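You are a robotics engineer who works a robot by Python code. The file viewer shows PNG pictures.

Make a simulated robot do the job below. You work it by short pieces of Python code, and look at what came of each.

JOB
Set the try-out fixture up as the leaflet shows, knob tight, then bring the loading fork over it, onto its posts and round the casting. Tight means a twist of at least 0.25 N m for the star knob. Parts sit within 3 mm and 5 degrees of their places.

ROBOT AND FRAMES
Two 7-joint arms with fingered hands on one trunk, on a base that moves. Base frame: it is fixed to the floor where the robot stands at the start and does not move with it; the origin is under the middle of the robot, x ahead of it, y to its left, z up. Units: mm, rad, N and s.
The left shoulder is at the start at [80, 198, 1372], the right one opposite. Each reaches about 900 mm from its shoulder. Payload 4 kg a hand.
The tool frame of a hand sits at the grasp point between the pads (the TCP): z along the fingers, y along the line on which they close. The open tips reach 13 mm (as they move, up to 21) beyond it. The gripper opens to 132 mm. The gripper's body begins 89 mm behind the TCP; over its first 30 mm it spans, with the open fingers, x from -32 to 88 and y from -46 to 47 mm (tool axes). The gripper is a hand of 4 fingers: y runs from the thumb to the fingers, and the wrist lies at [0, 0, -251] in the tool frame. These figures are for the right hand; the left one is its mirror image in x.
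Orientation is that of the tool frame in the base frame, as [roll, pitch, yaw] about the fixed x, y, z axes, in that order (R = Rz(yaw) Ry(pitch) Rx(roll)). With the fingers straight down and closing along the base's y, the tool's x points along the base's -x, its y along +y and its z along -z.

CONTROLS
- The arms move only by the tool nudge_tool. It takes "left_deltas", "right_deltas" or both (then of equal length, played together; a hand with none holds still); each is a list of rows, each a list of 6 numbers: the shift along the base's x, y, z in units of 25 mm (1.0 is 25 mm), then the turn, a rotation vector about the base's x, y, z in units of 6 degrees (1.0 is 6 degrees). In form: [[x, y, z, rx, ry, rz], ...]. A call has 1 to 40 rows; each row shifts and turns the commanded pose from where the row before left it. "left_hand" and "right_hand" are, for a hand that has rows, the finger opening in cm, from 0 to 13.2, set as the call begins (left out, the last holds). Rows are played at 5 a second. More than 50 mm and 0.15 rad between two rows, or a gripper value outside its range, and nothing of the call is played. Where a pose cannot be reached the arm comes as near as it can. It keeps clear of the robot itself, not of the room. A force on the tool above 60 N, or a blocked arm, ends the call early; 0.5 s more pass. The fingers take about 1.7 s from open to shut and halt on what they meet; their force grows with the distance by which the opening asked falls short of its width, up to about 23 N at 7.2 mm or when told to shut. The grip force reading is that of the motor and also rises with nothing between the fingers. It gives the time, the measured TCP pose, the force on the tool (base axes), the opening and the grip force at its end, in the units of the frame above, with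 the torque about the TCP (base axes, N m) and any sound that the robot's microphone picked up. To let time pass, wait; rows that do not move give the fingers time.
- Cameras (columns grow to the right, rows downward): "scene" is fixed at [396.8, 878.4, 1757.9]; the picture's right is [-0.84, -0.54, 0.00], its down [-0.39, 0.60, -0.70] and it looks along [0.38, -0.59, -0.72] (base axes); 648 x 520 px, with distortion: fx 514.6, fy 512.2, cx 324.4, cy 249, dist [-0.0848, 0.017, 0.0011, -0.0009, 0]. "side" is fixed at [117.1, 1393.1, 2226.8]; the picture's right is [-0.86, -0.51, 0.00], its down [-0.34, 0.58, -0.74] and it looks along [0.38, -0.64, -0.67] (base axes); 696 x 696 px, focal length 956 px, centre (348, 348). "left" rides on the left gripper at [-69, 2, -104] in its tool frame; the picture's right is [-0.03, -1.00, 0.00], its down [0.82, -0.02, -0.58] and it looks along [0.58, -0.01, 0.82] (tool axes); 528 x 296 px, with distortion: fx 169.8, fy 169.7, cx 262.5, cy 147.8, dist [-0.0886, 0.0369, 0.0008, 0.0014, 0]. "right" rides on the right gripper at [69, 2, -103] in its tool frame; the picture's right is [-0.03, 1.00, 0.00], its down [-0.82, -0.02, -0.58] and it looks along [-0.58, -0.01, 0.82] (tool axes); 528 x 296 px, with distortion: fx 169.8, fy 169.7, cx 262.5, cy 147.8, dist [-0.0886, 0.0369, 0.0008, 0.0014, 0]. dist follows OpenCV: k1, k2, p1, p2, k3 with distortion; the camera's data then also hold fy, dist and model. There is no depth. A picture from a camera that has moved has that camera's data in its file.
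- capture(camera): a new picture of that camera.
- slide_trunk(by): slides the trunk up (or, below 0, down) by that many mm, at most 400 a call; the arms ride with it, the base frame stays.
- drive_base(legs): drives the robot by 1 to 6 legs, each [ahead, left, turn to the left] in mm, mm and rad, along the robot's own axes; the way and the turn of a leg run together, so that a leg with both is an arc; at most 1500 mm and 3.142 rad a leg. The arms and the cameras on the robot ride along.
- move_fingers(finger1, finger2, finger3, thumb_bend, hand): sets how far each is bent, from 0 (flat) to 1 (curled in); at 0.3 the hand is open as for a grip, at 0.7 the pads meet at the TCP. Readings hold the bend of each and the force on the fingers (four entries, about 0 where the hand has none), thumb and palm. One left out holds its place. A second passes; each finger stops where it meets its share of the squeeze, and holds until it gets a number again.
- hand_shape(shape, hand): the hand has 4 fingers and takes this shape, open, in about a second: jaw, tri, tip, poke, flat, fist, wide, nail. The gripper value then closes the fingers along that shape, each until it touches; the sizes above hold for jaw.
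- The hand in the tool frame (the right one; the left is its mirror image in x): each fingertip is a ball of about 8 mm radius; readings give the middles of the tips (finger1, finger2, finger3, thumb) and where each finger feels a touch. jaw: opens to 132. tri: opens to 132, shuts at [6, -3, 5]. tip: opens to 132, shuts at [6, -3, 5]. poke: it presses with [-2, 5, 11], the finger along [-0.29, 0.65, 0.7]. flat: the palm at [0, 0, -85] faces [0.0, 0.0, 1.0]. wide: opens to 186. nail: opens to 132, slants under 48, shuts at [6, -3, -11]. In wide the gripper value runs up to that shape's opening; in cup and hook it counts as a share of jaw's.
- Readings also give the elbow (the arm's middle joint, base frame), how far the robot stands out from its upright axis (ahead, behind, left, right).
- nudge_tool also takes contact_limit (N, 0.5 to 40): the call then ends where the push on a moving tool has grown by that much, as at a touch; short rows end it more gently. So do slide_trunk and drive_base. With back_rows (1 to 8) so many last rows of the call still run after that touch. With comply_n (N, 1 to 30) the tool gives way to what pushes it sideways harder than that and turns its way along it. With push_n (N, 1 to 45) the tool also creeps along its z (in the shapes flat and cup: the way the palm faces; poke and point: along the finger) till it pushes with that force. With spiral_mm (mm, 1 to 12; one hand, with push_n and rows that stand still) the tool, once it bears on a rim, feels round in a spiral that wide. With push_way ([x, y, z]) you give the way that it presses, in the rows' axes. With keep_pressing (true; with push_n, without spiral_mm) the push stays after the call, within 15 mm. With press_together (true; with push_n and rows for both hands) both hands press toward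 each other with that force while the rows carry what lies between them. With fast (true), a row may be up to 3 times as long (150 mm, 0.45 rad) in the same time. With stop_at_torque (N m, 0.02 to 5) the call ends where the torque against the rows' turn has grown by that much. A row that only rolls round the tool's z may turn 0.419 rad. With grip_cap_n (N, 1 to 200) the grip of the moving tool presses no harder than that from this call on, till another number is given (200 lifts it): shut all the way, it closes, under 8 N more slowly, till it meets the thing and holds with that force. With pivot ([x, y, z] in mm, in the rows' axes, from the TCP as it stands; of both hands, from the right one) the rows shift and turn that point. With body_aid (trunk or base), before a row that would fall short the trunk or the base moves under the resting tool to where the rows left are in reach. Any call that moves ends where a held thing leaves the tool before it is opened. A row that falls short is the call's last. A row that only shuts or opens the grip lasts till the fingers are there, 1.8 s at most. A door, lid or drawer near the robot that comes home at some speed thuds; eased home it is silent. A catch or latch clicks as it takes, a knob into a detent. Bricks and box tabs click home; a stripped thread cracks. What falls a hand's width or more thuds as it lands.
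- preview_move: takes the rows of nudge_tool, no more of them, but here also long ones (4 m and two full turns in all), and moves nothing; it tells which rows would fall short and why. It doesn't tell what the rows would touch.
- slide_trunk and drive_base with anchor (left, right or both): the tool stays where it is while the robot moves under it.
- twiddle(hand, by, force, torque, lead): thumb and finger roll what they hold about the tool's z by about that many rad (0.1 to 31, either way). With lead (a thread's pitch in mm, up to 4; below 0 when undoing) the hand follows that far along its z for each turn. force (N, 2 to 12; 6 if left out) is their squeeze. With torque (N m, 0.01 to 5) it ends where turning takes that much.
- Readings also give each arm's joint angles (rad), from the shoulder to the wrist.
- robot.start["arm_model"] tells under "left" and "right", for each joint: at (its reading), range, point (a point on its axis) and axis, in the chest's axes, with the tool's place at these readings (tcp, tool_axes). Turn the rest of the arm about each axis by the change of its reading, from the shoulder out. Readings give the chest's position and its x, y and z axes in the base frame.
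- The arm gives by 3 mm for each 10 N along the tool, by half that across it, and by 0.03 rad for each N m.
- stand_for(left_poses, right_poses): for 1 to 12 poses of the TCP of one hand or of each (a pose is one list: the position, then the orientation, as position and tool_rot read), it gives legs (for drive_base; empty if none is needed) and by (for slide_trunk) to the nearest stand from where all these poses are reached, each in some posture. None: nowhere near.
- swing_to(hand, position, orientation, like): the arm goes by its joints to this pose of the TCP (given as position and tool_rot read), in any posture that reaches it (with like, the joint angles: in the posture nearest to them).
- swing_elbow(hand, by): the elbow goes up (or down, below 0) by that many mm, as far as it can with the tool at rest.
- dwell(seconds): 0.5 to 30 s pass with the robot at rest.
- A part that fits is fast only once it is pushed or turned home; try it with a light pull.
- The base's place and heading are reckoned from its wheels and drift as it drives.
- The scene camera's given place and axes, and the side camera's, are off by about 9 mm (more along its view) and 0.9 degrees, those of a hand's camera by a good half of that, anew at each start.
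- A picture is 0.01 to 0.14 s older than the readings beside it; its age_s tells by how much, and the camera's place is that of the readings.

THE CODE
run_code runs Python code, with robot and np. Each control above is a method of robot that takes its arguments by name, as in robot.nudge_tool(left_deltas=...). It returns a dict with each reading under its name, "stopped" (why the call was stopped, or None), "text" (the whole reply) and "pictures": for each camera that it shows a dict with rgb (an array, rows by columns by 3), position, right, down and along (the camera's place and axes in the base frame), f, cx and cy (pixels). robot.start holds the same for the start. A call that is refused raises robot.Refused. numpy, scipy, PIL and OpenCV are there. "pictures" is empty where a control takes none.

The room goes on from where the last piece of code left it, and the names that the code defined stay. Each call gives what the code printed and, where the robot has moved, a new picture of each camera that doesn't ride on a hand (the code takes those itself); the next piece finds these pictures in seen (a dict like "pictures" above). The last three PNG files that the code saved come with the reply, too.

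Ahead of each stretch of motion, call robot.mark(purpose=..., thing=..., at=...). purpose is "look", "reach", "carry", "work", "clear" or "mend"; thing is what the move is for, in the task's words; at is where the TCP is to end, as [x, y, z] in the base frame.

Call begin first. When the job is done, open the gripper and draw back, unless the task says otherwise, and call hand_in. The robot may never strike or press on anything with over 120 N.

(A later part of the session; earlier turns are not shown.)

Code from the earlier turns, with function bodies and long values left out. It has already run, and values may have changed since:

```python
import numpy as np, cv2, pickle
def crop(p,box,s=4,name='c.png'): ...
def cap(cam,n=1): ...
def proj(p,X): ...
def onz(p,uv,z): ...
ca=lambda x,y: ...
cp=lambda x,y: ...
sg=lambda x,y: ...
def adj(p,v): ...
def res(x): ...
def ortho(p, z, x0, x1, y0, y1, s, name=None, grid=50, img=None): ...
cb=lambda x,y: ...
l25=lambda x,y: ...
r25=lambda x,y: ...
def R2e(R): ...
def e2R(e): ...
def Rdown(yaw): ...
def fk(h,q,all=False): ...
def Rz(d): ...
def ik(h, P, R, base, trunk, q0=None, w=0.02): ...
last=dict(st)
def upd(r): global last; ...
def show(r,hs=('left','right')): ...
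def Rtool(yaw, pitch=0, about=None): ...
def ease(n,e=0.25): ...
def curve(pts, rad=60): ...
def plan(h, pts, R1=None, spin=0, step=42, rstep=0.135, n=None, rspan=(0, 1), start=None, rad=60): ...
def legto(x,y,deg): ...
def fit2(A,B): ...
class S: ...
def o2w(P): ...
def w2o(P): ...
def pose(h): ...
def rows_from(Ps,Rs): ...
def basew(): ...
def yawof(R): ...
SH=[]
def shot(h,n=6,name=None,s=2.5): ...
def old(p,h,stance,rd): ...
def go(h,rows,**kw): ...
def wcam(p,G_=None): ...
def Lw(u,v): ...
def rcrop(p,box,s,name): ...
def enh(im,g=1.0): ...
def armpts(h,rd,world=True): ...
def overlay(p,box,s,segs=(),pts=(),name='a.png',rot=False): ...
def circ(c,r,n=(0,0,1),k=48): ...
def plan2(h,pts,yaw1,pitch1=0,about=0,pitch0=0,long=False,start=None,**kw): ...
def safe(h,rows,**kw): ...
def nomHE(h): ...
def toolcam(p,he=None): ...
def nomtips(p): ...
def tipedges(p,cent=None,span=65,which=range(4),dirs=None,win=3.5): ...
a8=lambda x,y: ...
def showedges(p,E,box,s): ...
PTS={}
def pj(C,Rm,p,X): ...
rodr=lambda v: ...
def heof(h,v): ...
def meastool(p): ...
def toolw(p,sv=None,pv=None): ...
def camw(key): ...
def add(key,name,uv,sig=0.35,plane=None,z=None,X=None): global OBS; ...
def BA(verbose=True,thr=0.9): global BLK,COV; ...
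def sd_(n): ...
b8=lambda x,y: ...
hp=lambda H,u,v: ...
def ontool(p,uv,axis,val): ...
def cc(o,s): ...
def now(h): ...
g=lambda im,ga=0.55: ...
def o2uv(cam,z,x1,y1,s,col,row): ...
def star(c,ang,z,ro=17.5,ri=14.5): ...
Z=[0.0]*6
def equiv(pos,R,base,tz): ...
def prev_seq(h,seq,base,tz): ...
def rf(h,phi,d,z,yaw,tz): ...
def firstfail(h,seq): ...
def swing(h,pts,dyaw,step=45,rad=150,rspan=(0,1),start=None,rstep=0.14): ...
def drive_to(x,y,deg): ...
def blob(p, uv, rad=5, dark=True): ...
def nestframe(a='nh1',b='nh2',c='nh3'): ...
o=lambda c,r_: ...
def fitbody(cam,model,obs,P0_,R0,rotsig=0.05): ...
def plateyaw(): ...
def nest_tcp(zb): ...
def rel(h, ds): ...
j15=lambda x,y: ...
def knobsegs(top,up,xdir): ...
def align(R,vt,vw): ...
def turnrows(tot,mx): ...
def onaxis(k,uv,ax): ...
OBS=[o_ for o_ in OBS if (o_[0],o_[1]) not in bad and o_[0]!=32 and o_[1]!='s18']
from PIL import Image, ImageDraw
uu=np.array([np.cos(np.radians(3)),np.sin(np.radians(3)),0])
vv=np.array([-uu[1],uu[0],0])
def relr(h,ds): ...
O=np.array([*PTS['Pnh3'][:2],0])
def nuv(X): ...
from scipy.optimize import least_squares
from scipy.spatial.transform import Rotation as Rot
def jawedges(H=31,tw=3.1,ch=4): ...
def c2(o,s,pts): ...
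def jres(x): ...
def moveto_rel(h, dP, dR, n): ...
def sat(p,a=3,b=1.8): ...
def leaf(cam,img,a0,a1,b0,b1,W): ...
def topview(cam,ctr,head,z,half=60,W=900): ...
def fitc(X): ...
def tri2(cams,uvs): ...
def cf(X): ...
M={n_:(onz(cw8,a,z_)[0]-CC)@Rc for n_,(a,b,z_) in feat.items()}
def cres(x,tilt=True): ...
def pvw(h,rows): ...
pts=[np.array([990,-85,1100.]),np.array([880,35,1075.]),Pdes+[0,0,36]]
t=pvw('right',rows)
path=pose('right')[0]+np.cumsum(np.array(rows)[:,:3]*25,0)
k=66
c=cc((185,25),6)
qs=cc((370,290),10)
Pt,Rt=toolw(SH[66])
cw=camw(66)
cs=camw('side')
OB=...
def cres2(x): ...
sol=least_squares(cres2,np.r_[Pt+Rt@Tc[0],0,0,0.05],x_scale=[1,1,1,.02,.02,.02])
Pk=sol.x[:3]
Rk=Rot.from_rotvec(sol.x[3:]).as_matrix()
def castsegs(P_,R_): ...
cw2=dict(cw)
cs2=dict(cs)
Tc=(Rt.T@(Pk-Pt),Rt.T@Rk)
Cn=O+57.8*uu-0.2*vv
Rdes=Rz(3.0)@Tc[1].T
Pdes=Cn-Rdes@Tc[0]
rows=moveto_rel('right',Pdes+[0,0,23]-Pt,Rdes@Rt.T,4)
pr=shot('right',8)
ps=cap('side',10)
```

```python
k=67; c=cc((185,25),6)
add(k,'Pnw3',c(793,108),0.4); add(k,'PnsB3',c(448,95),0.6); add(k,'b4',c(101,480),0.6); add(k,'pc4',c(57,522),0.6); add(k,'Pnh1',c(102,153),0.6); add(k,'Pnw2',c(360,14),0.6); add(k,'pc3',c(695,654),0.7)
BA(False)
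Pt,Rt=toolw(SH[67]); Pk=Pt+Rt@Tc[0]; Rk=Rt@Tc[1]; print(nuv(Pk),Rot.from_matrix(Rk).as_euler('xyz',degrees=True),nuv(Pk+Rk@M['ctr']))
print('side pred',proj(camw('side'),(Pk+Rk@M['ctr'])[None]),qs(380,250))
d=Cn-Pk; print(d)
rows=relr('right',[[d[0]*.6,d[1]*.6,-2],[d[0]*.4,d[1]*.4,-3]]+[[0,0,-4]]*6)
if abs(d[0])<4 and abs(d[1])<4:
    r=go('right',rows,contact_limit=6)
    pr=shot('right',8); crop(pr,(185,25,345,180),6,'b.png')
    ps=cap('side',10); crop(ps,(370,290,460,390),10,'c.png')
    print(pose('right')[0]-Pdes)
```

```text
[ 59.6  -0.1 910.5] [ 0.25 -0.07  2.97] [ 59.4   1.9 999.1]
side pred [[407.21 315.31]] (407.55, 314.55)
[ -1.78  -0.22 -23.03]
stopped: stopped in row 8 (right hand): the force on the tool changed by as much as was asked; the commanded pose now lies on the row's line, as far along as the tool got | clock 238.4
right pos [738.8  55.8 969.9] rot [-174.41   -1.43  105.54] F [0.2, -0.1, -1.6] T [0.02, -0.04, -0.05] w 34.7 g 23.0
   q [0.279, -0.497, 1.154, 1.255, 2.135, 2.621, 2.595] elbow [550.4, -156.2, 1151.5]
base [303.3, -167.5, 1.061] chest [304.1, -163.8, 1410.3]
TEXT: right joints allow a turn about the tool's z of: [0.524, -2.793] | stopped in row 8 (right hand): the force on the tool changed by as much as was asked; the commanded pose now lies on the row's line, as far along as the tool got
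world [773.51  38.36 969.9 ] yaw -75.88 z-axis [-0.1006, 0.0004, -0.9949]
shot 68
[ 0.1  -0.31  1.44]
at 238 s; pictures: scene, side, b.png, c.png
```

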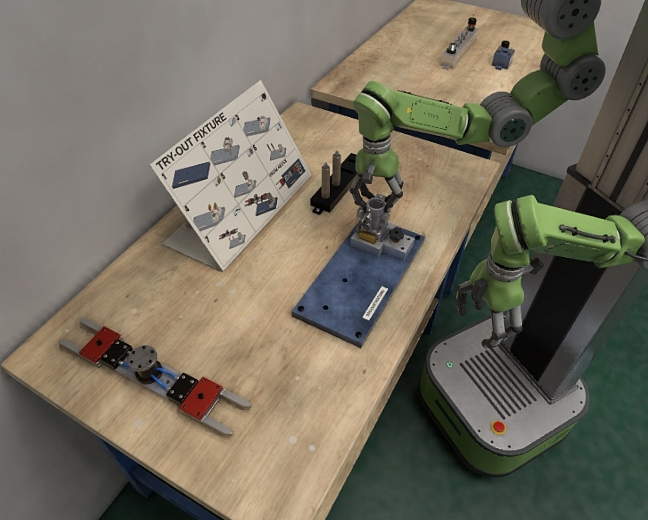

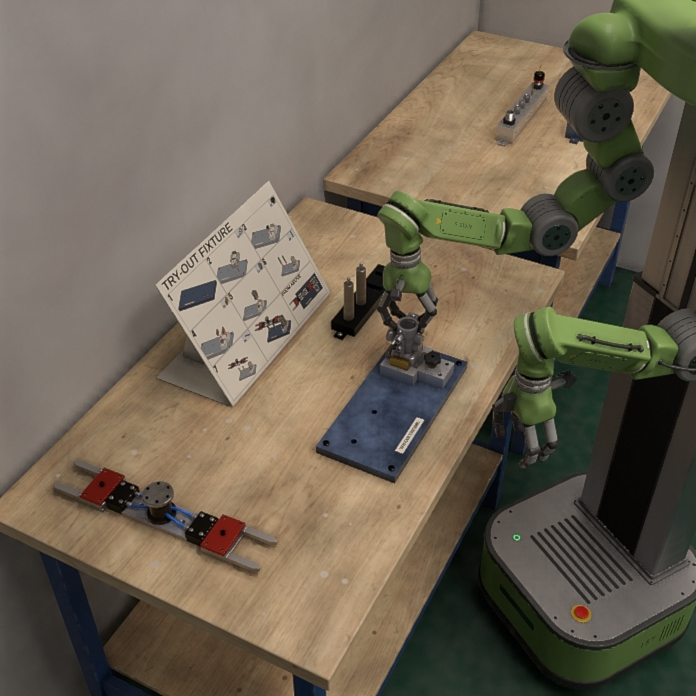

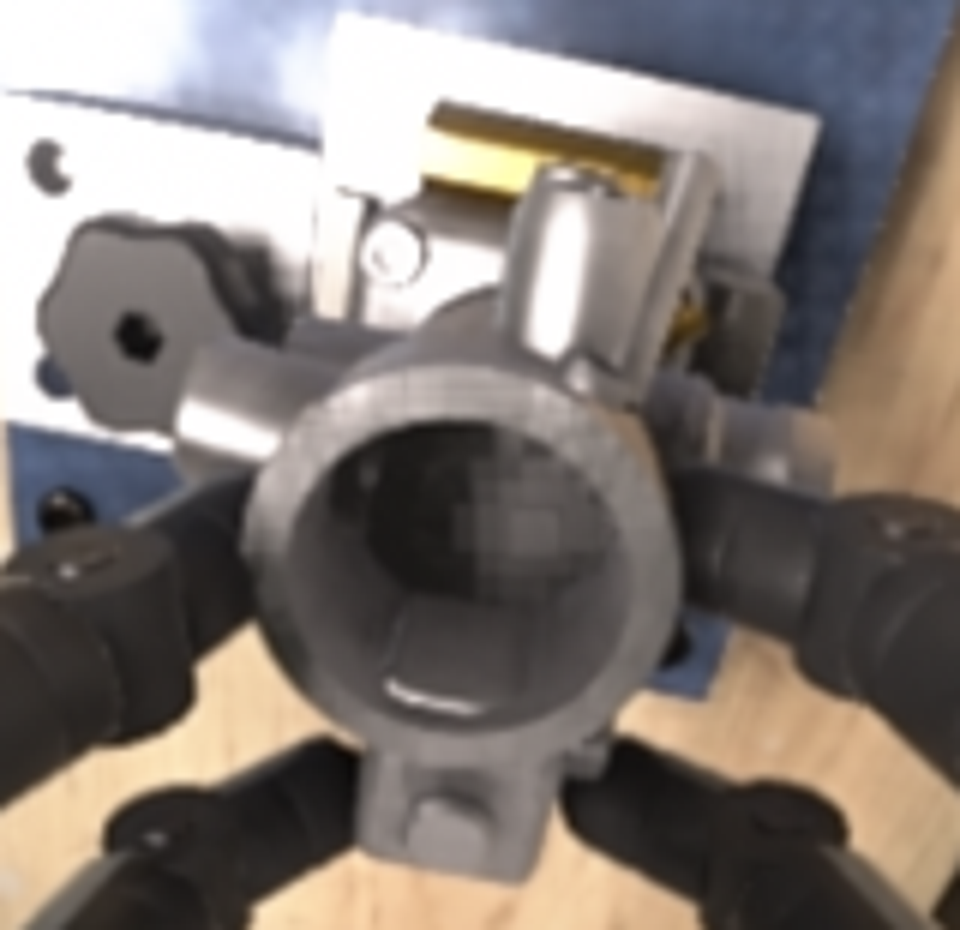

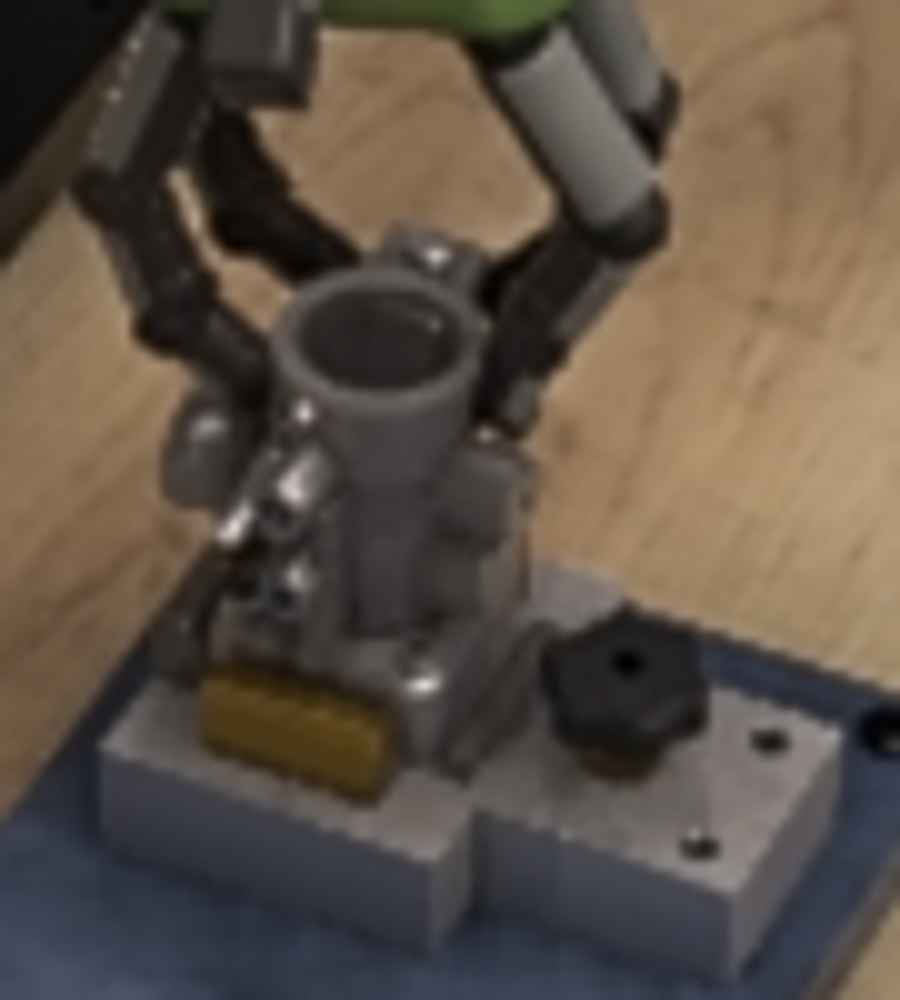

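```python
k=68; c=cc((185,25),6)
add(k,'Pnw3',c(822,117),0.4); add(k,'PnsB3',c(440,100),0.6); add(k,'b4',c(65,512),0.8); add(k,'Pnh1',c(55,166),0.6); add(k,'Pnw2',c(335,12),0.6); add(k,'pc3',c(707,698),0.7)
BA(False)
Pt,Rt=toolw(SH[68]); Pk=Pt+Rt@Tc[0]; Rk=Rt@Tc[1]; print(nuv(Pk),Rot.from_matrix(Rk).as_euler('xyz',degrees=True))
r=go('right',relr('right',[[0,0,-1.2]]))
robot.mark(purpose='clear',thing='casting',at=list(map(float,w2o(Pt+[0,0,38]))))
r=go('right',relr('right',[[0,0,0],[0,0,1],[0,0,2],[0,0,3],[0,0,8],[0,0,13],[0,0,12]]),right_hand=6.0)
pr=shot('right',8,'a.png'); crop(pr,(185,25,345,180),6,'b.png')
ps=cap('side',10); crop(ps,(370,290,460,390),10,'c.png')
```

```text
[ 58.5   0.3 888.8] [ 0.29 -0.28  2.95]
stopped: None | clock 238.8
right pos [738.6  55.7 969.8] rot [-174.41   -1.43  105.54] F [1.2, 0.5, 0.9] T [-0.04, -0.02, -0.02] w 34.7 g 23.1
   q [0.279, -0.499, 1.15, 1.26, 2.136, 2.62, 2.599] elbow [547.8, -155.0, 1152.8]
base [303.3, -167.5, 1.061] chest [304.0, -163.9, 1410.4]
TEXT: right joints allow a turn about the tool's z of: [0.524, -2.793]
world [773.32  38.29 969.8 ] yaw -75.88 z-axis [-0.1006, 0.0003, -0.9949]
stopped: None | clock 241.9
right pos [ 737.9   54.1 1005.7] rot [-174.41   -1.32  105.77] F [-0.5, 0.4, 0.8] T [0.03, 0.01, -0.01] w 60.2 g 0.1
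   q [0.283, -0.564, 1.346, 1.18, 2.021, 2.756, 2.48] elbow [554.0, -154.6, 1173.8]
base [303.3, -167.5, 1.061] chest [303.9, -164.0, 1410.4]
TEXT: right joints allow a turn about the tool's z of: [0.524, -5.585]
world [ 772.58   36.71 1005.7 ] yaw -75.65 z-axis [-0.1001, -0.002, -0.995]
shot 69
at 242 s; pictures: scene, side, a.png, b.png, c.png
```

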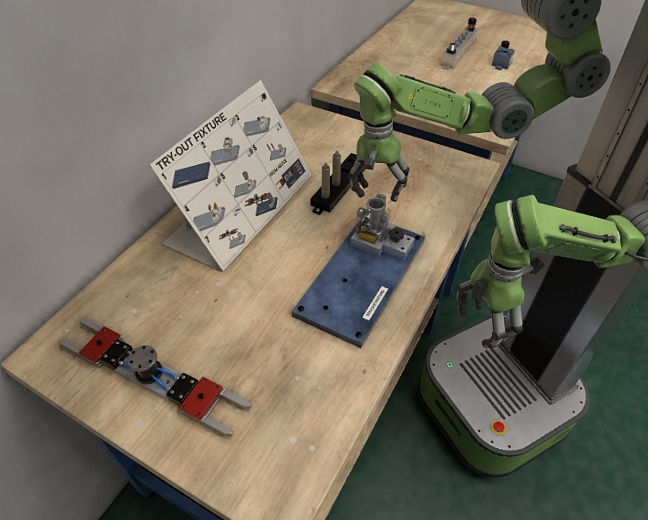

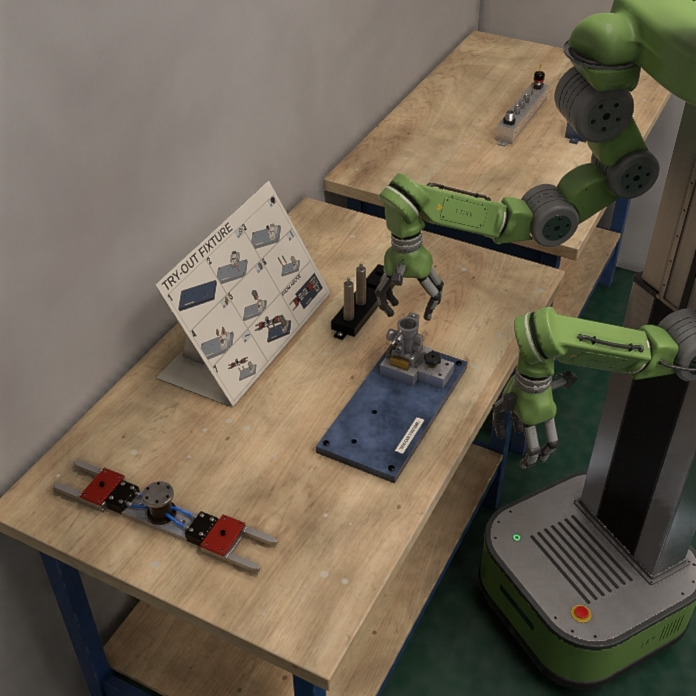

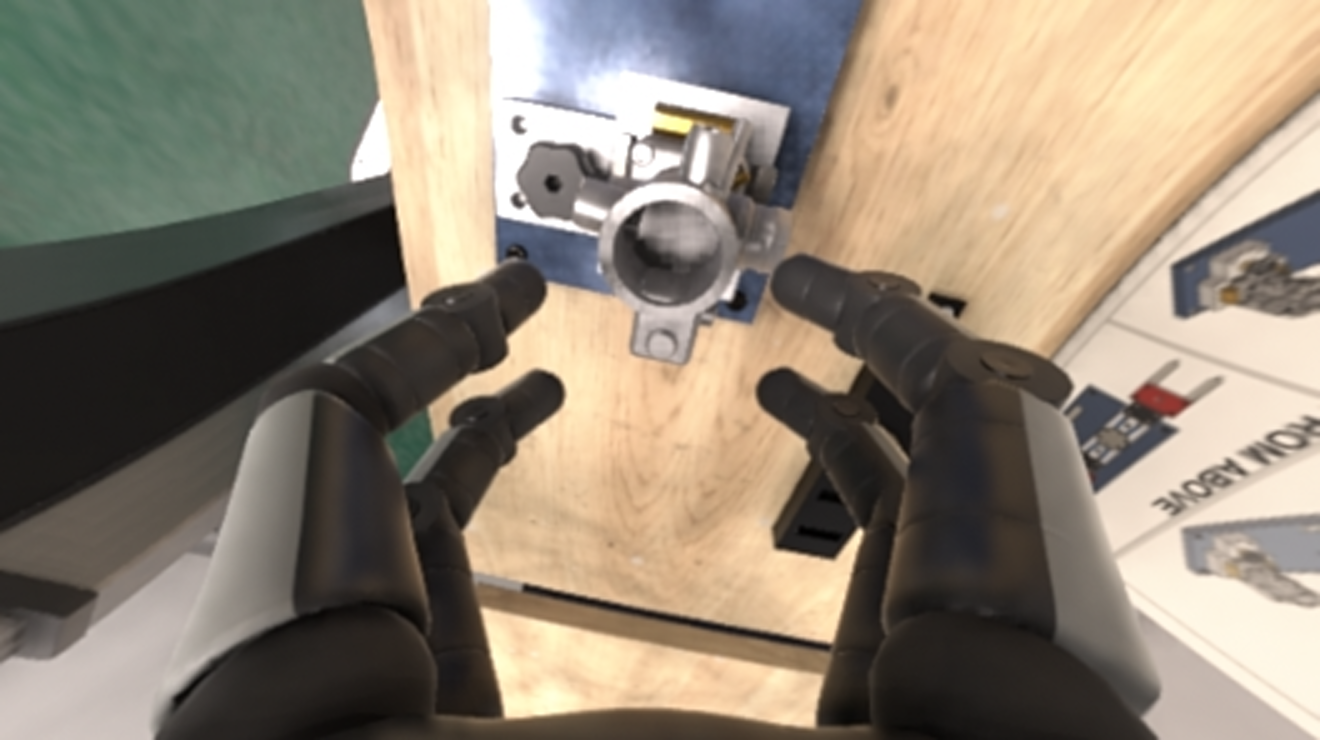

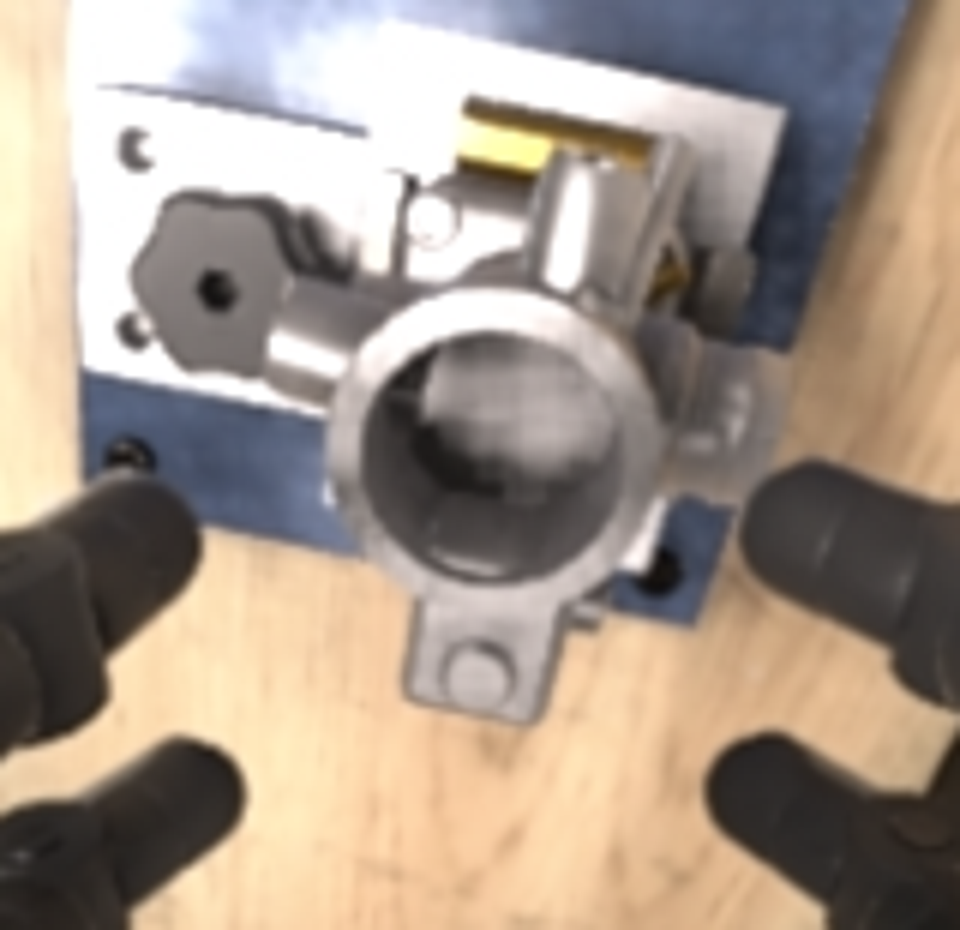

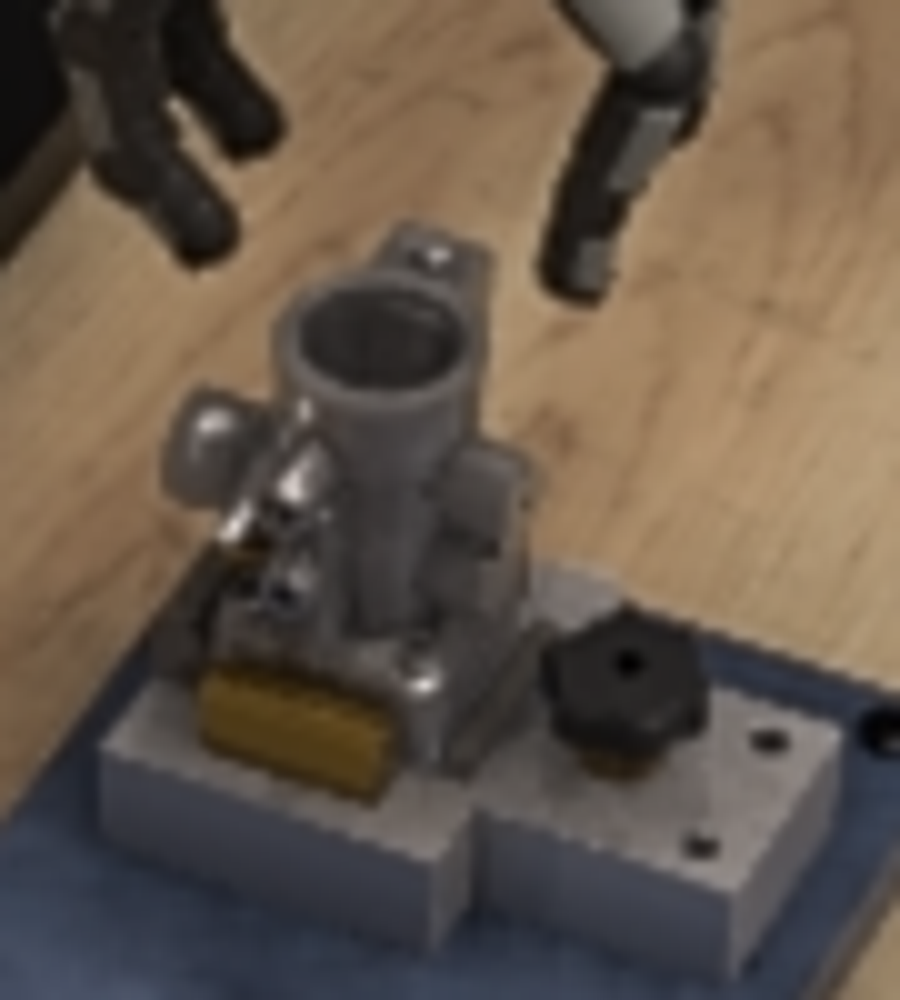

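```python
k=69; c=cc((185,25),6)
add(k,'Pnw3',c(787,106),0.4); add(k,'PnsB3',c(467,96),0.6); add(k,'Pnh1',c(139,148),0.6); add(k,'Pnh2',c(137,329),0.7); add(k,'pc3',c(696,627),0.6); add(k,'b3',c(657,572),0.8)
BA(False); cw=camw(69)
rim=[(326,440),(666,452),(496,287),(496,605),(376,328),(618,336),(372,556),(616,562)]
for zz in (975,976.5,978,979.5):
    X=onz(cw,[c(*u) for u in rim],zz); ce,ra=fitc(X); print(zz,nuv(np.r_[ce,zz]),round(ra,1),nuv(onz(camw('side'),qs(381,338),zz)))
X=onz(cw,[c(403,697),c(540,726)],972.3); print(nuv(X),np.degrees(np.arctan2(*(X[1]-X[0])[1::-1])))
p2=PTS['post2'].copy(); yw=-76.
Pg=p2-Rdown(yw)@np.array([17.5,0,0]); Pg[2]=1008
rows=plan('right',[Pg],R1=Rdown(yw),step=40)
robot.mark(purpose='reach',thing='post',at=list(map(float,w2o(np.r_[Pg[:2],940.]))))
r=safe('right',rows,right_hand=4.0)
pr=shot('right',8,'a.png'); crop(pr,(185,5,345,160),6,'b.png')
```

```text
975 [ 57.6  -0.  975. ] 22.3 [ 59.2  -2.2 975. ]
976.5 [ 57.7   0.5 976.5] 22.0 [ 58.5  -0.6 976.5]
978 [ 57.7   1.  978. ] 21.8 [ 57.8   1.1 978. ]
979.5 [ 57.7   1.5 979.5] 21.5 [ 57.1   2.7 979.5]
[[ 51.1 -41.7 972.3]
 [ 73.1 -41.7 972.3]] 3.0457451278951435
7 rows
stopped: None | clock 243.9
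right pos [ 928.2  -70.  1009.4] rot [-179.68    0.17  105.31] F [-0.5, -0.2, -0.1] T [0.0, -0.03, 0.01] w 39.9 g 0.0
   q [0.78, -0.162, 1.148, 0.962, 2.119, 2.548, 2.135] elbow [639.9, -154.3, 1184.3]
base [303.3, -167.5, 1.061] chest [304.3, -164.2, 1410.4]
TEXT: right joints allow a turn about the tool's z of: [1.047, -5.411]
world [ 959.7   -92.01 1009.4 ] yaw -76.11 z-axis [-0.0047, -0.0043, -1.0]
shot 70
at 244 s; pictures: scene, side, a.png, b.png
```

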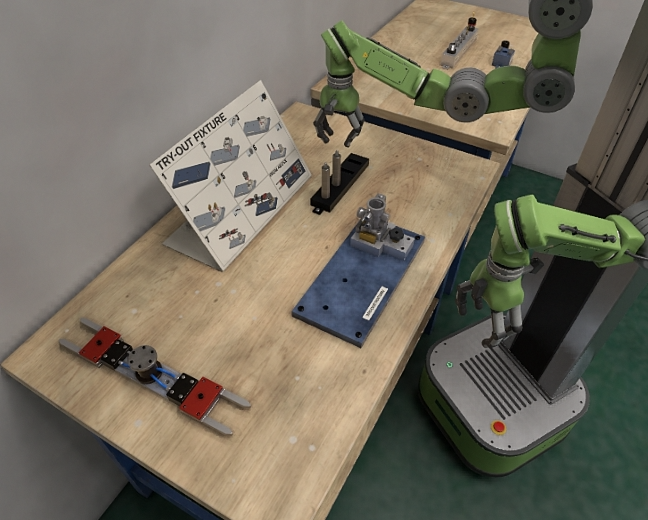

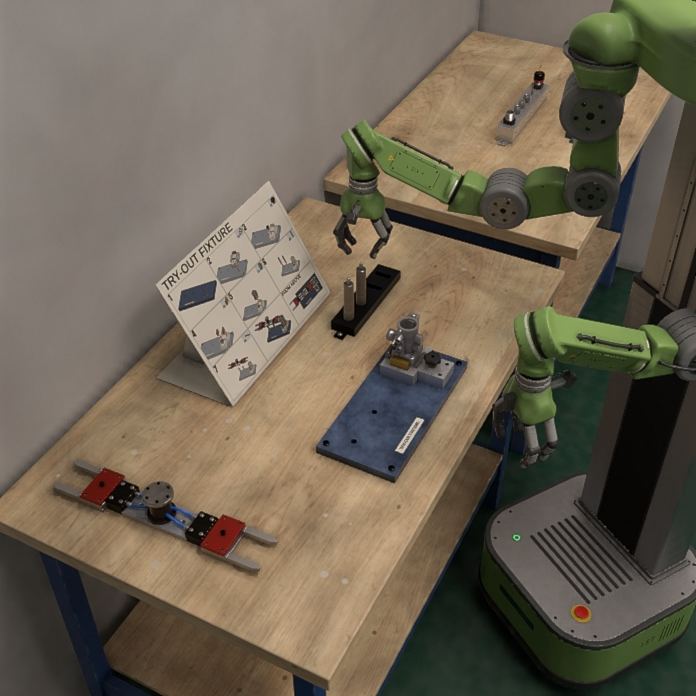

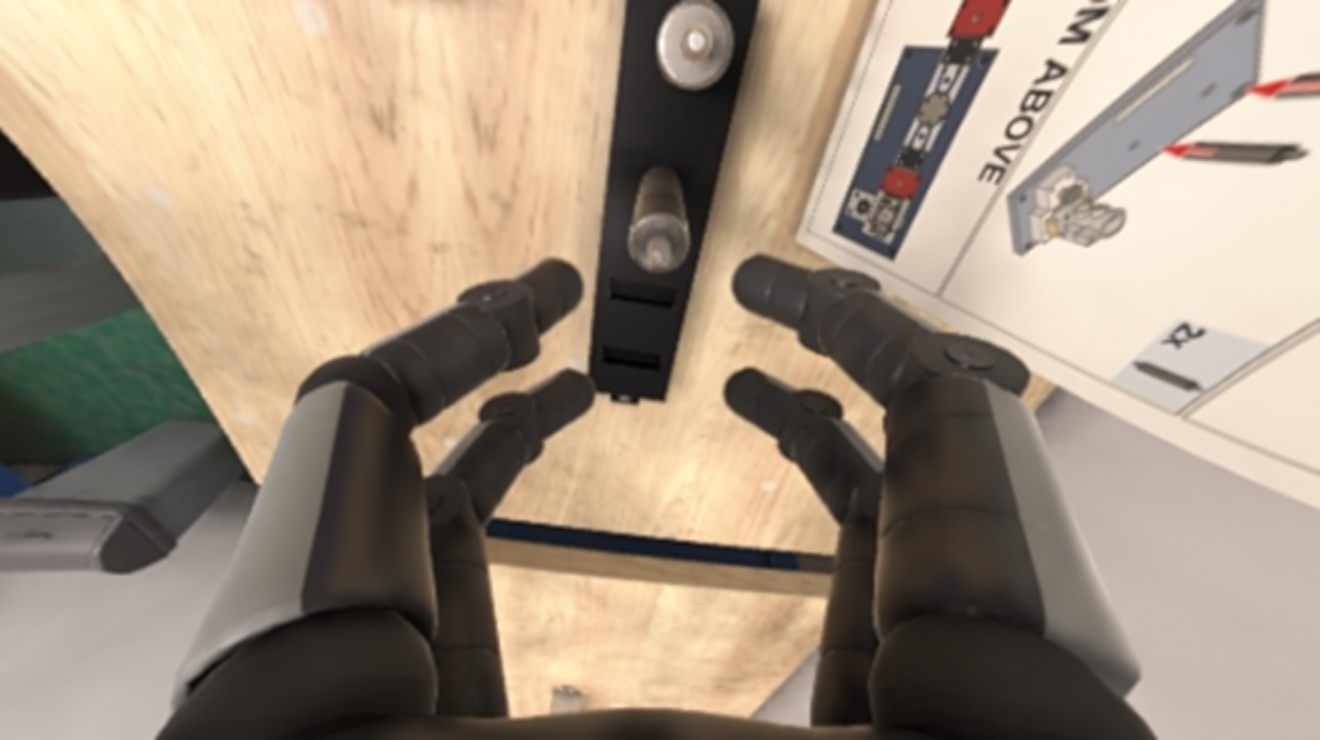

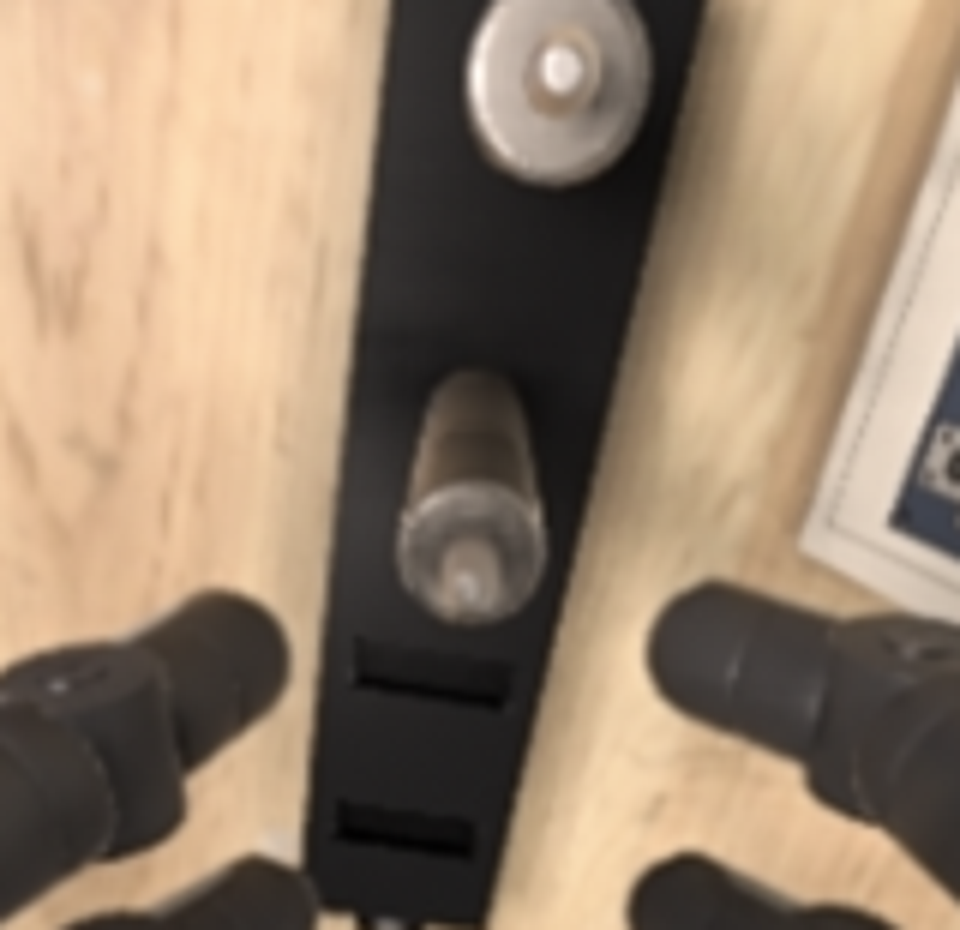

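```python
k=70; c=cc((185,5),6)
add(k,'post1',c(562,68),0.5); add(k,'post2',c(466,592),0.8); add(k,'rk3',l25(666,401),0.6); add(k,'L2',l25(797,238),0.7); add(k,'s14',l25(310,15),1.0)
BA(True); cw=camw(70); Pt,Rt=toolw(SH[70]); print(Pt,pose('right')[0])
r2=[(397,553),(547,553),(472,483),(472,625),(419,503),(526,503),(419,604),(525,604)]
r1=[(467,72),(651,72),(556,186),(490,150),(625,150)]
for zz in (954,956,958,960):
    ce,ra=fitc(onz(cw,[c(*u) for u in r2],zz)); ce1,ra1=fitc(onz(cw,[c(*u) for u in r1],zz)); print(zz,ce.round(1),round(ra,2),ce1.round(1),round(ra1,2),(Rt.T@(np.r_[ce,zz]-Pt)).round(1))
print('foot',onz(cw,c(479,369),864.2),Rt.T@(onz(cw,c(479,369),864.2)[0]-Pt))
print(PTS['post1'],PTS['post2'])
Image.fromarray(leaf(cw,pr['rgb'],0.68,0.99,0.37,0.70,1100)).save('a.png')
```

```text
it 9 cost 865.3 nobs 444 tip r,dz [ 8.34 -0.13]
left [ 6.23 -2.06  5.67] [-0.63 -0.29  0.2 ] sd [0.29 0.19 0.44] [0.06 0.09 0.05]
right [-4.6  -0.12  3.11] [ 0.6   0.16 -0.29] sd [0.26 0.21 0.46] [0.05 0.06 0.05]
stance [33.53  0.88 -1.42] planes {'t': 839.8, 'n': 867.8, 'p': 859.6, 'b': 861.1, 'L': 1104.7, 'f': 911.8, 'r': 868.8, 'o': 973.1, 'red': 863.4, 'knz': 865.6, 'pn': 887.7, 'rk': 863.9, 'jt': 887.7}
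outliers [('side', 'L2', [-0.5, 1.0]), (6, 'r1d', [0.8, -0.3]), (4, 'L2', [0.5, -1.1]), (7, 'r1d', [-1.1, -0.5]), (8, 'kn2', [1.1, -1.2]), (14, 'L3', [-0.9, -1.3]), (15, 's16', [-0.5, 1.0]), (15, 'J1n', [-0.5, -1.0]), (18, 's16', [0.9, 0.4]), (20, 'Pnw1', [-1.1, -0.3]), (20, 'Pnw4', [0.7, -0.9]), (43, 'pc1', [-0.8, 0.5]), (61, 'L2', [-3.0, -1.3]), (66, 'b4', [0.7, 0.8]), (68, 'b4', [0.7, 1.0]), (70, 'L2', [-0.7, 2.4]), (70, 's14', [173.5, -128.7])]
[ 959.73  -91.24 1010.78] [ 959.71  -92.13 1009.4 ]
954 [956.6 -79.2] 11.58 [953.5 -16.6] 11.5 [12.5  0.2 56.8]
956 [956.5 -78.5] 11.43 [953.4 -16.7] 11.36 [13.2  0.2 54.8]
958 [956.4 -77.9] 11.28 [953.3 -16.9] 11.21 [13.8  0.2 52.8]
960 [956.3 -77.2] 11.13 [953.2 -17. ] 11.06 [14.5  0.2 50.8]
foot [[954.18 -66.21 864.2 ]] [ 25.7    1.3  146.56]
[952.59 -16.95 973.08] [955.91 -77.53 973.08]
at 244 s; pictures: a.png
```

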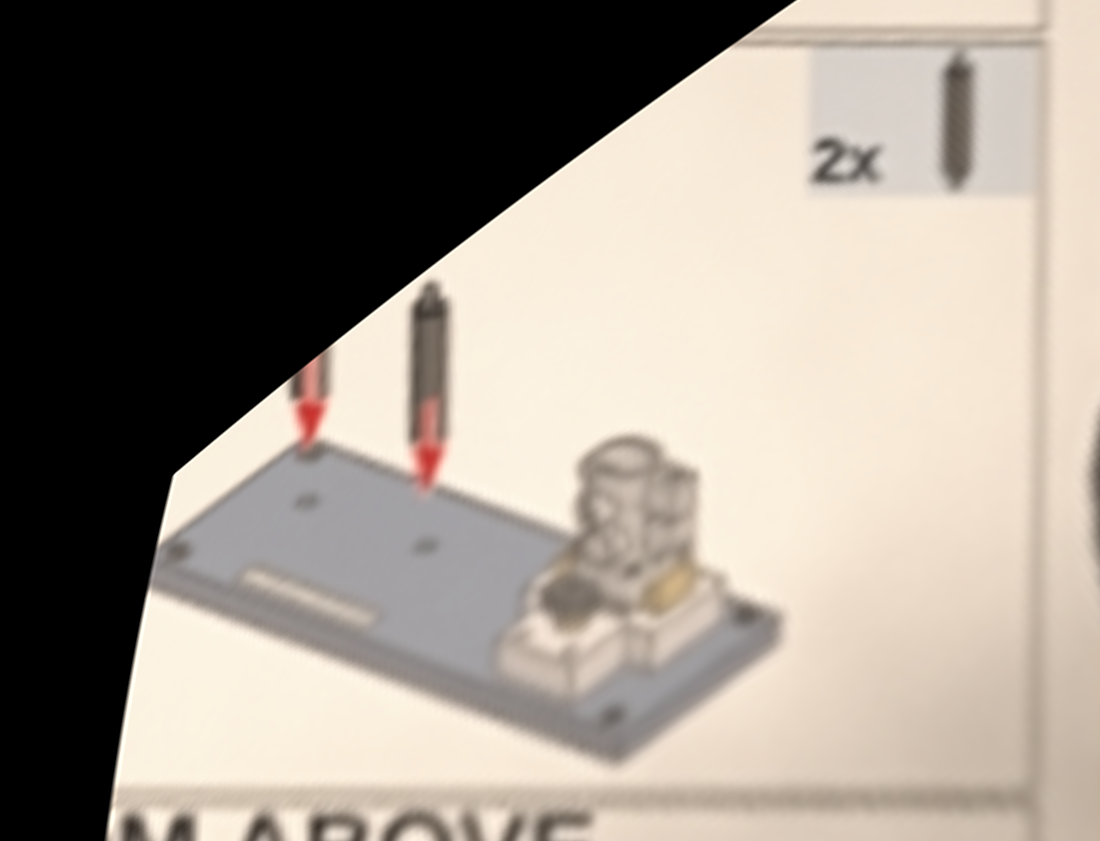

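```python
print(type(OBS),OBS[-1] if isinstance(OBS,list) else list(OBS.items())[-1])
def drop(key,name):
    if isinstance(OBS,list):
        for o in [o for o in OBS if o[0]==key and o[1]==name]: 
            OBS[:]=[x for x in OBS if x is not o]
    else: OBS.pop((key,name),None)
for kk in [(70,'s14'),(70,'L2'),(61,'L2')]: drop(*kk)
BA(True); cw=camw(70); Pt,Rt=toolw(SH[70]); print(Pt,pose('right')[0])
for zz in (956,958,960,962):
    ce,ra=fitc(onz(cw,[c(*u) for u in r2],zz)); ce1,ra1=fitc(onz(cw,[c(*u) for u in r1],zz)); print(zz,ce.round(1),round(ra,2),ce1.round(1),round(ra1,2),(Rt.T@(np.r_[ce,zz]-Pt)).round(1))
print('foot',onz(cw,c(479,369),864.2),Rt.T@(onz(cw,c(479,369),864.2)[0]-Pt))
print(PTS['post1'],PTS['post2'],Rt.T@(PTS['post2']-Pt),Rt[:,2])
```

```text
<class 'list'> (70, 's14', array([123.7,   5.7]), 1.0)
it 4 cost 398.5 nobs 441 tip r,dz [ 8.35 -0.13]
left [ 6.27 -2.07  5.7 ] [-0.64 -0.29  0.18] sd [0.29 0.19 0.44] [0.06 0.09 0.05]
right [-4.54 -0.17  3.23] [ 0.58  0.12 -0.31] sd [0.26 0.21 0.47] [0.05 0.06 0.05]
stance [33.68  0.95 -1.42] planes {'t': 839.6, 'n': 867.6, 'p': 859.6, 'b': 861.1, 'L': 1104.6, 'f': 911.7, 'r': 868.6, 'o': 973.2, 'red': 863.2, 'knz': 865.4, 'pn': 887.7, 'rk': 863.9, 'jt': 887.5}
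outliers [(6, 'r1d', [0.9, -0.3]), (7, 'r1d', [-1.1, -0.5]), (8, 'kn2', [1.0, -1.3]), (14, 'L3', [-1.1, -1.4]), (15, 's16', [-0.5, 0.9]), (15, 'J1n', [-0.5, -1.0]), (18, 's16', [1.0, 0.4]), (20, 'Pnw1', [-1.1, -0.3]), (20, 'Pnw4', [0.7, -0.9]), (43, 'pc1', [-0.8, 0.5]), (66, 'b4', [0.7, 0.7]), (68, 'b4', [0.7, 0.9])]
[ 959.84  -91.53 1009.76] [ 959.87  -91.96 1009.4 ]
956 [956.6 -78.5] 11.35 [953.4 -17.2] 11.27 [13.5  0.2 53.7]
958 [956.4 -77.9] 11.2 [953.3 -17.3] 11.12 [14.1  0.2 51.7]
960 [956.3 -77.2] 11.05 [953.3 -17.5] 10.97 [14.8  0.3 49.7]
962 [956.2 -76.5] 10.91 [953.2 -17.6] 10.83 [15.5  0.3 47.7]
foot [[954.3  -66.53 864.2 ]] [ 25.76   1.34 145.53]
[952.69 -17.31 973.16] [956.01 -77.37 973.16] [14.71 -0.14 36.58] [-0. -0. -1.]
at 244 s; pictures: none, as the robot has not moved
```

```python
d=Rt@np.array([-3.1,0.2,0])
r=go('right',relr('right',[[d[0]*.5,d[1]*.5,-6],[d[0]*.5,d[1]*.5,-12],[0,0,-14],[0,0,-14],[0,0,-12],[0,0,-8],[0,0,-4]]))
pr=shot('right',8,'a.png'); crop(pr,(205,45,325,180),7,'b.png')
```

```text
stopped: None | clock 245.7
right pos [930.2 -74.  939. ] rot [-179.68    0.17  105.31] F [0.9, -0.4, -0.8] T [-0.01, 0.02, 0.01] w 39.9 g 0.1
   q [0.789, -0.098, 0.881, 1.04, 2.295, 2.307, 2.304] elbow [637.4, -156.2, 1151.7]
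base [303.3, -167.5, 1.061] chest [305.3, -163.6, 1410.1]
TEXT: right joints allow a turn about the tool's z of: [0.873, -5.585]
world [961.77 -96.01 939.  ] yaw -76.11 z-axis [-0.0047, -0.0043, -1.0]
shot 71
at 246 s; pictures: scene, side, a.png, b.png
```

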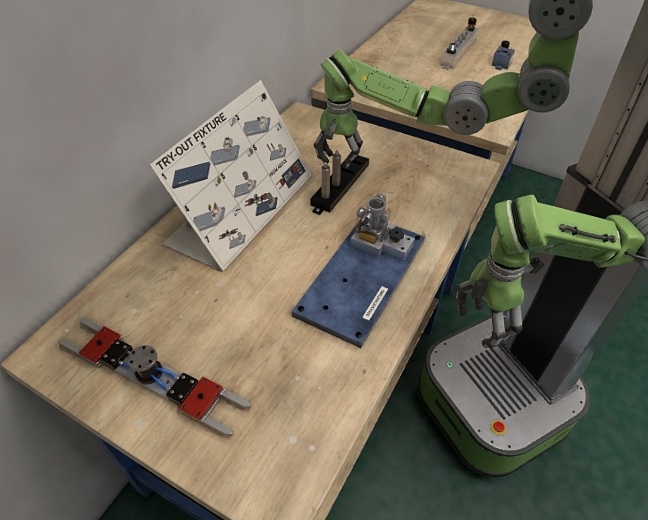

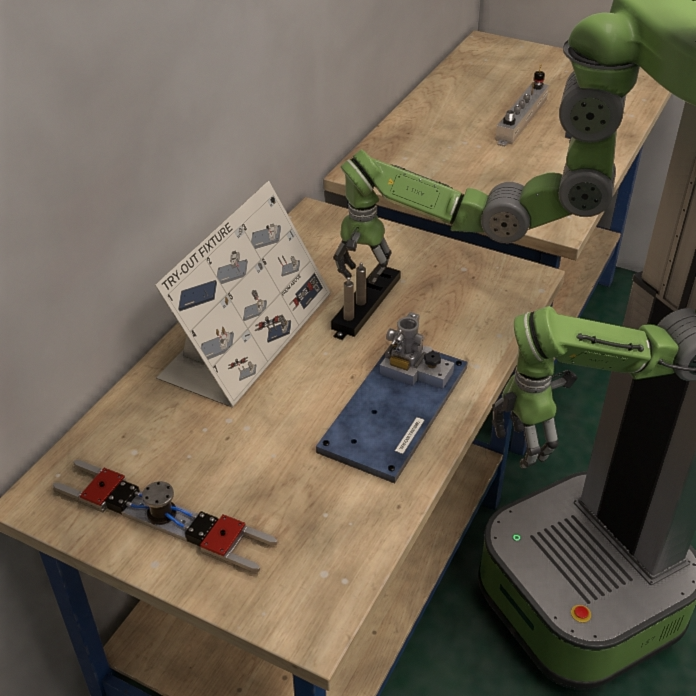

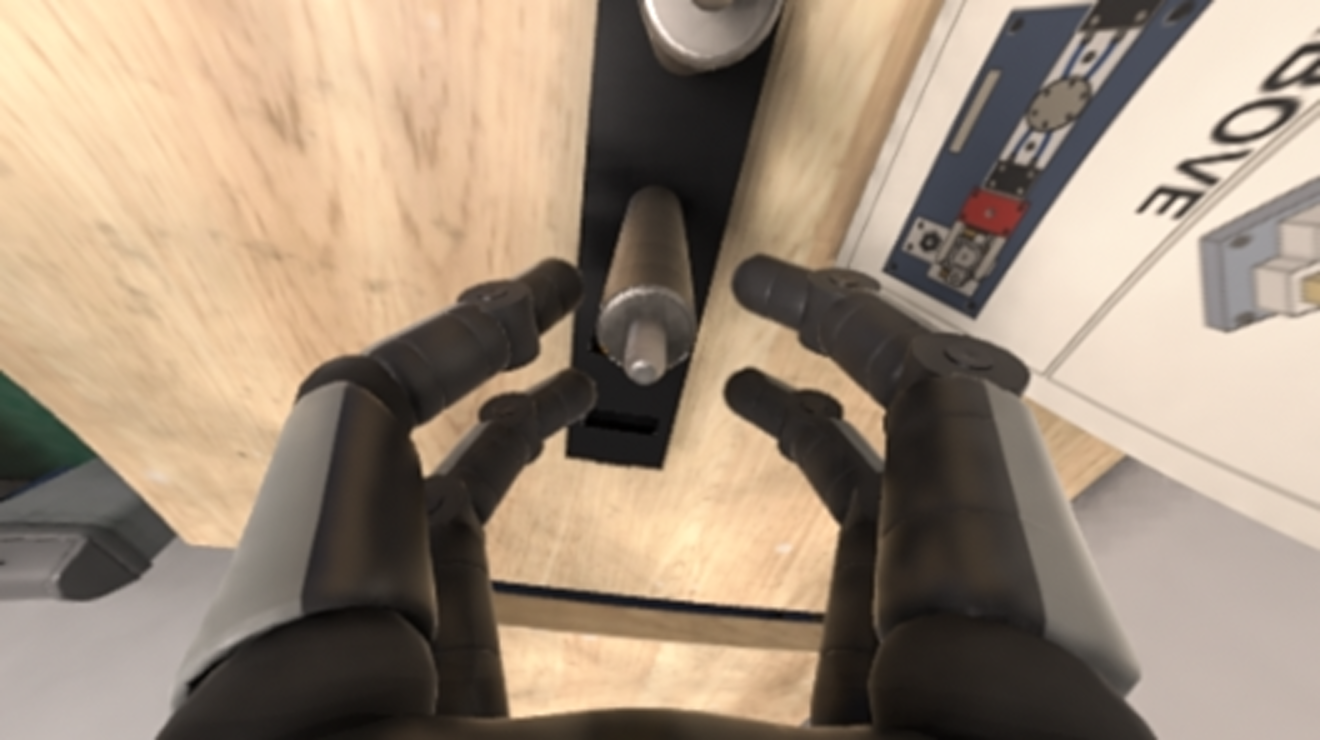

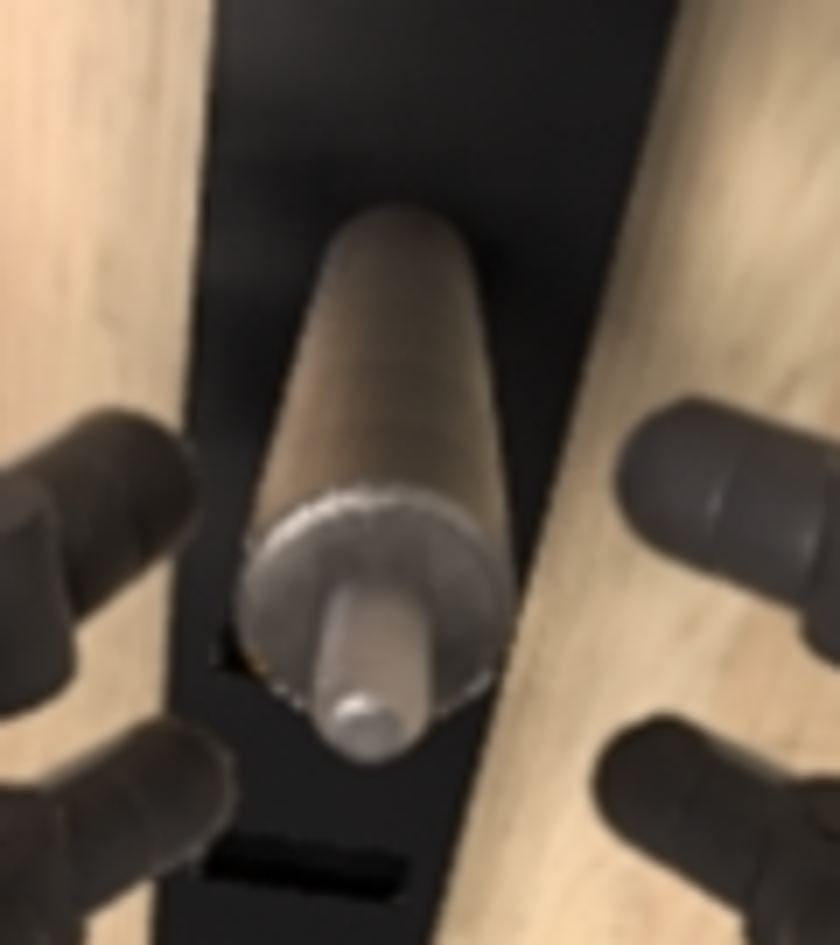

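```python
def fitpost(p,tip,top,foot,sil=(),Lb=95.5,x0=None,zprior=None,pr_=True):
    tc=toolcam(p); th=np.linspace(0,2*np.pi,181)
    def model(x):
        a=np.array([x[3],x[4],1.]); a/=np.linalg.norm(a); T=x[:3]
        e1=np.cross(a,[0,1,0]); e1/=np.linalg.norm(e1); e2=np.cross(a,e1)
        cir=11*(np.cos(th)[:,None]*e1+np.sin(th)[:,None]*e2)
        return T,a,cir
    def dist(q,u,ctr):
        d=np.linalg.norm(q-u,axis=1); i=np.argmin(d); t=q[(i+1)%180]-q[i-1]; t/=np.linalg.norm(t); return t[0]*(u-q[i])[1]-t[1]*(u-q[i])[0]
    def res(x):
        T,a,cir=model(x); o=list((proj(tc,(T-13.6*a)[None])[0]-tip)/0.5)
        q=proj(tc,T+0.4*a+cir); o+=[dist(q,np.array(u),None)/0.4 for u in top]
        q=proj(tc,T+Lb*a+cir); o+=[dist(q,np.array(u),None)/0.5 for u in foot]
        if zprior is not None: o.append((x[2]-zprior)/0.7)
        return np.array(o)
    s=least_squares(res,x0 if x0 is not None else [18,0,-20,0,0],x_scale=[1,1,1,.01,.01])
    T,a,cir=model(s.x)
    if pr_: print('res',s.fun.round(1),'sd',(np.sqrt(np.diag(np.linalg.inv(s.jac.T@s.jac)))*[1,1,1,57,57]).round(2)); print('top',T.round(1),'at pinch',(T+a*(5-T[2])/a[2]).round(1),'foot',(T+Lb*a).round(1),'tilt',np.degrees(a[:2]).round(2))
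    return T,a
c=cc((205,45),7)
T,a=fitpost(pr,c(367,728),[c(235,605),c(517,612),c(375,487),c(275,522),c(478,525),c(285,697),c(470,700)],[c(402,205),c(345,227),c(456,227)],zprior=939-959.6)
add(71,'post2',c(367,728),0.6); add(71,'rk1',l25(566,457),0.6); add(71,'rk3',l25(663,469),0.6); BA(False); print(now('right')[0])
```

```text
res [ 0.3 -1.5  0.2  0.4  0.1  0.1 -0.3  1.3  1.   0.6 -0.1  0.1  0.9] sd [0.26 0.1  0.46 0.22 0.28]
top [ 18.4  -1.9 -19.9] at pinch [18.5 -1.7  5. ] foot [19.1 -1.3 75.5] tilt [0.44 0.4 ]
[962.21 -95.64 938.96]
at 246 s; pictures: none, as the robot has not moved
```

```python
Pt,Rt=now('right'); d=Rt@np.array([0.5,-1.4,0])
r=go('right',relr('right',[[d[0],d[1],0]])+[Z]*8,right_hand=0,grip_cap_n=16)
print(last['right_finger forces'],last['right_fingertips'],last['right_touch'])
pr=shot('right',8); crop(pr,(205,45,325,180),7,'b.png')
```

```text
stopped: None | clock 248.4
right pos [929.2 -73.1 939.6] rot [-179.68    0.17  105.31] F [0.2, 0.3, -1.2] T [-0.04, 0.0, -0.01] w 13.4 g 16.0
   q [0.785, -0.105, 0.883, 1.044, 2.293, 2.307, 2.306] elbow [637.6, -159.4, 1151.8]
base [303.3, -167.5, 1.061] chest [305.5, -163.6, 1410.1]
TEXT: right joints allow a turn about the tool's z of: [0.698, -5.585]
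world [960.84 -95.12 939.6 ] yaw -76.1 z-axis [-0.0047, -0.0043, -1.0]
[13.0, 0.0, 0.1, 0.0, 13.3, 0.0] [[17.9, 15.4, 4.7], [-17.9, 4.8, 4.1], [-18.0, -5.0, 3.8], [17.8, -14.9, 5.0]] [[17.6, 9.8, 4.6], None, None, [19.5, -10.7, 3.9]]
shot 72
at 248 s; pictures: scene, side, b.png
```

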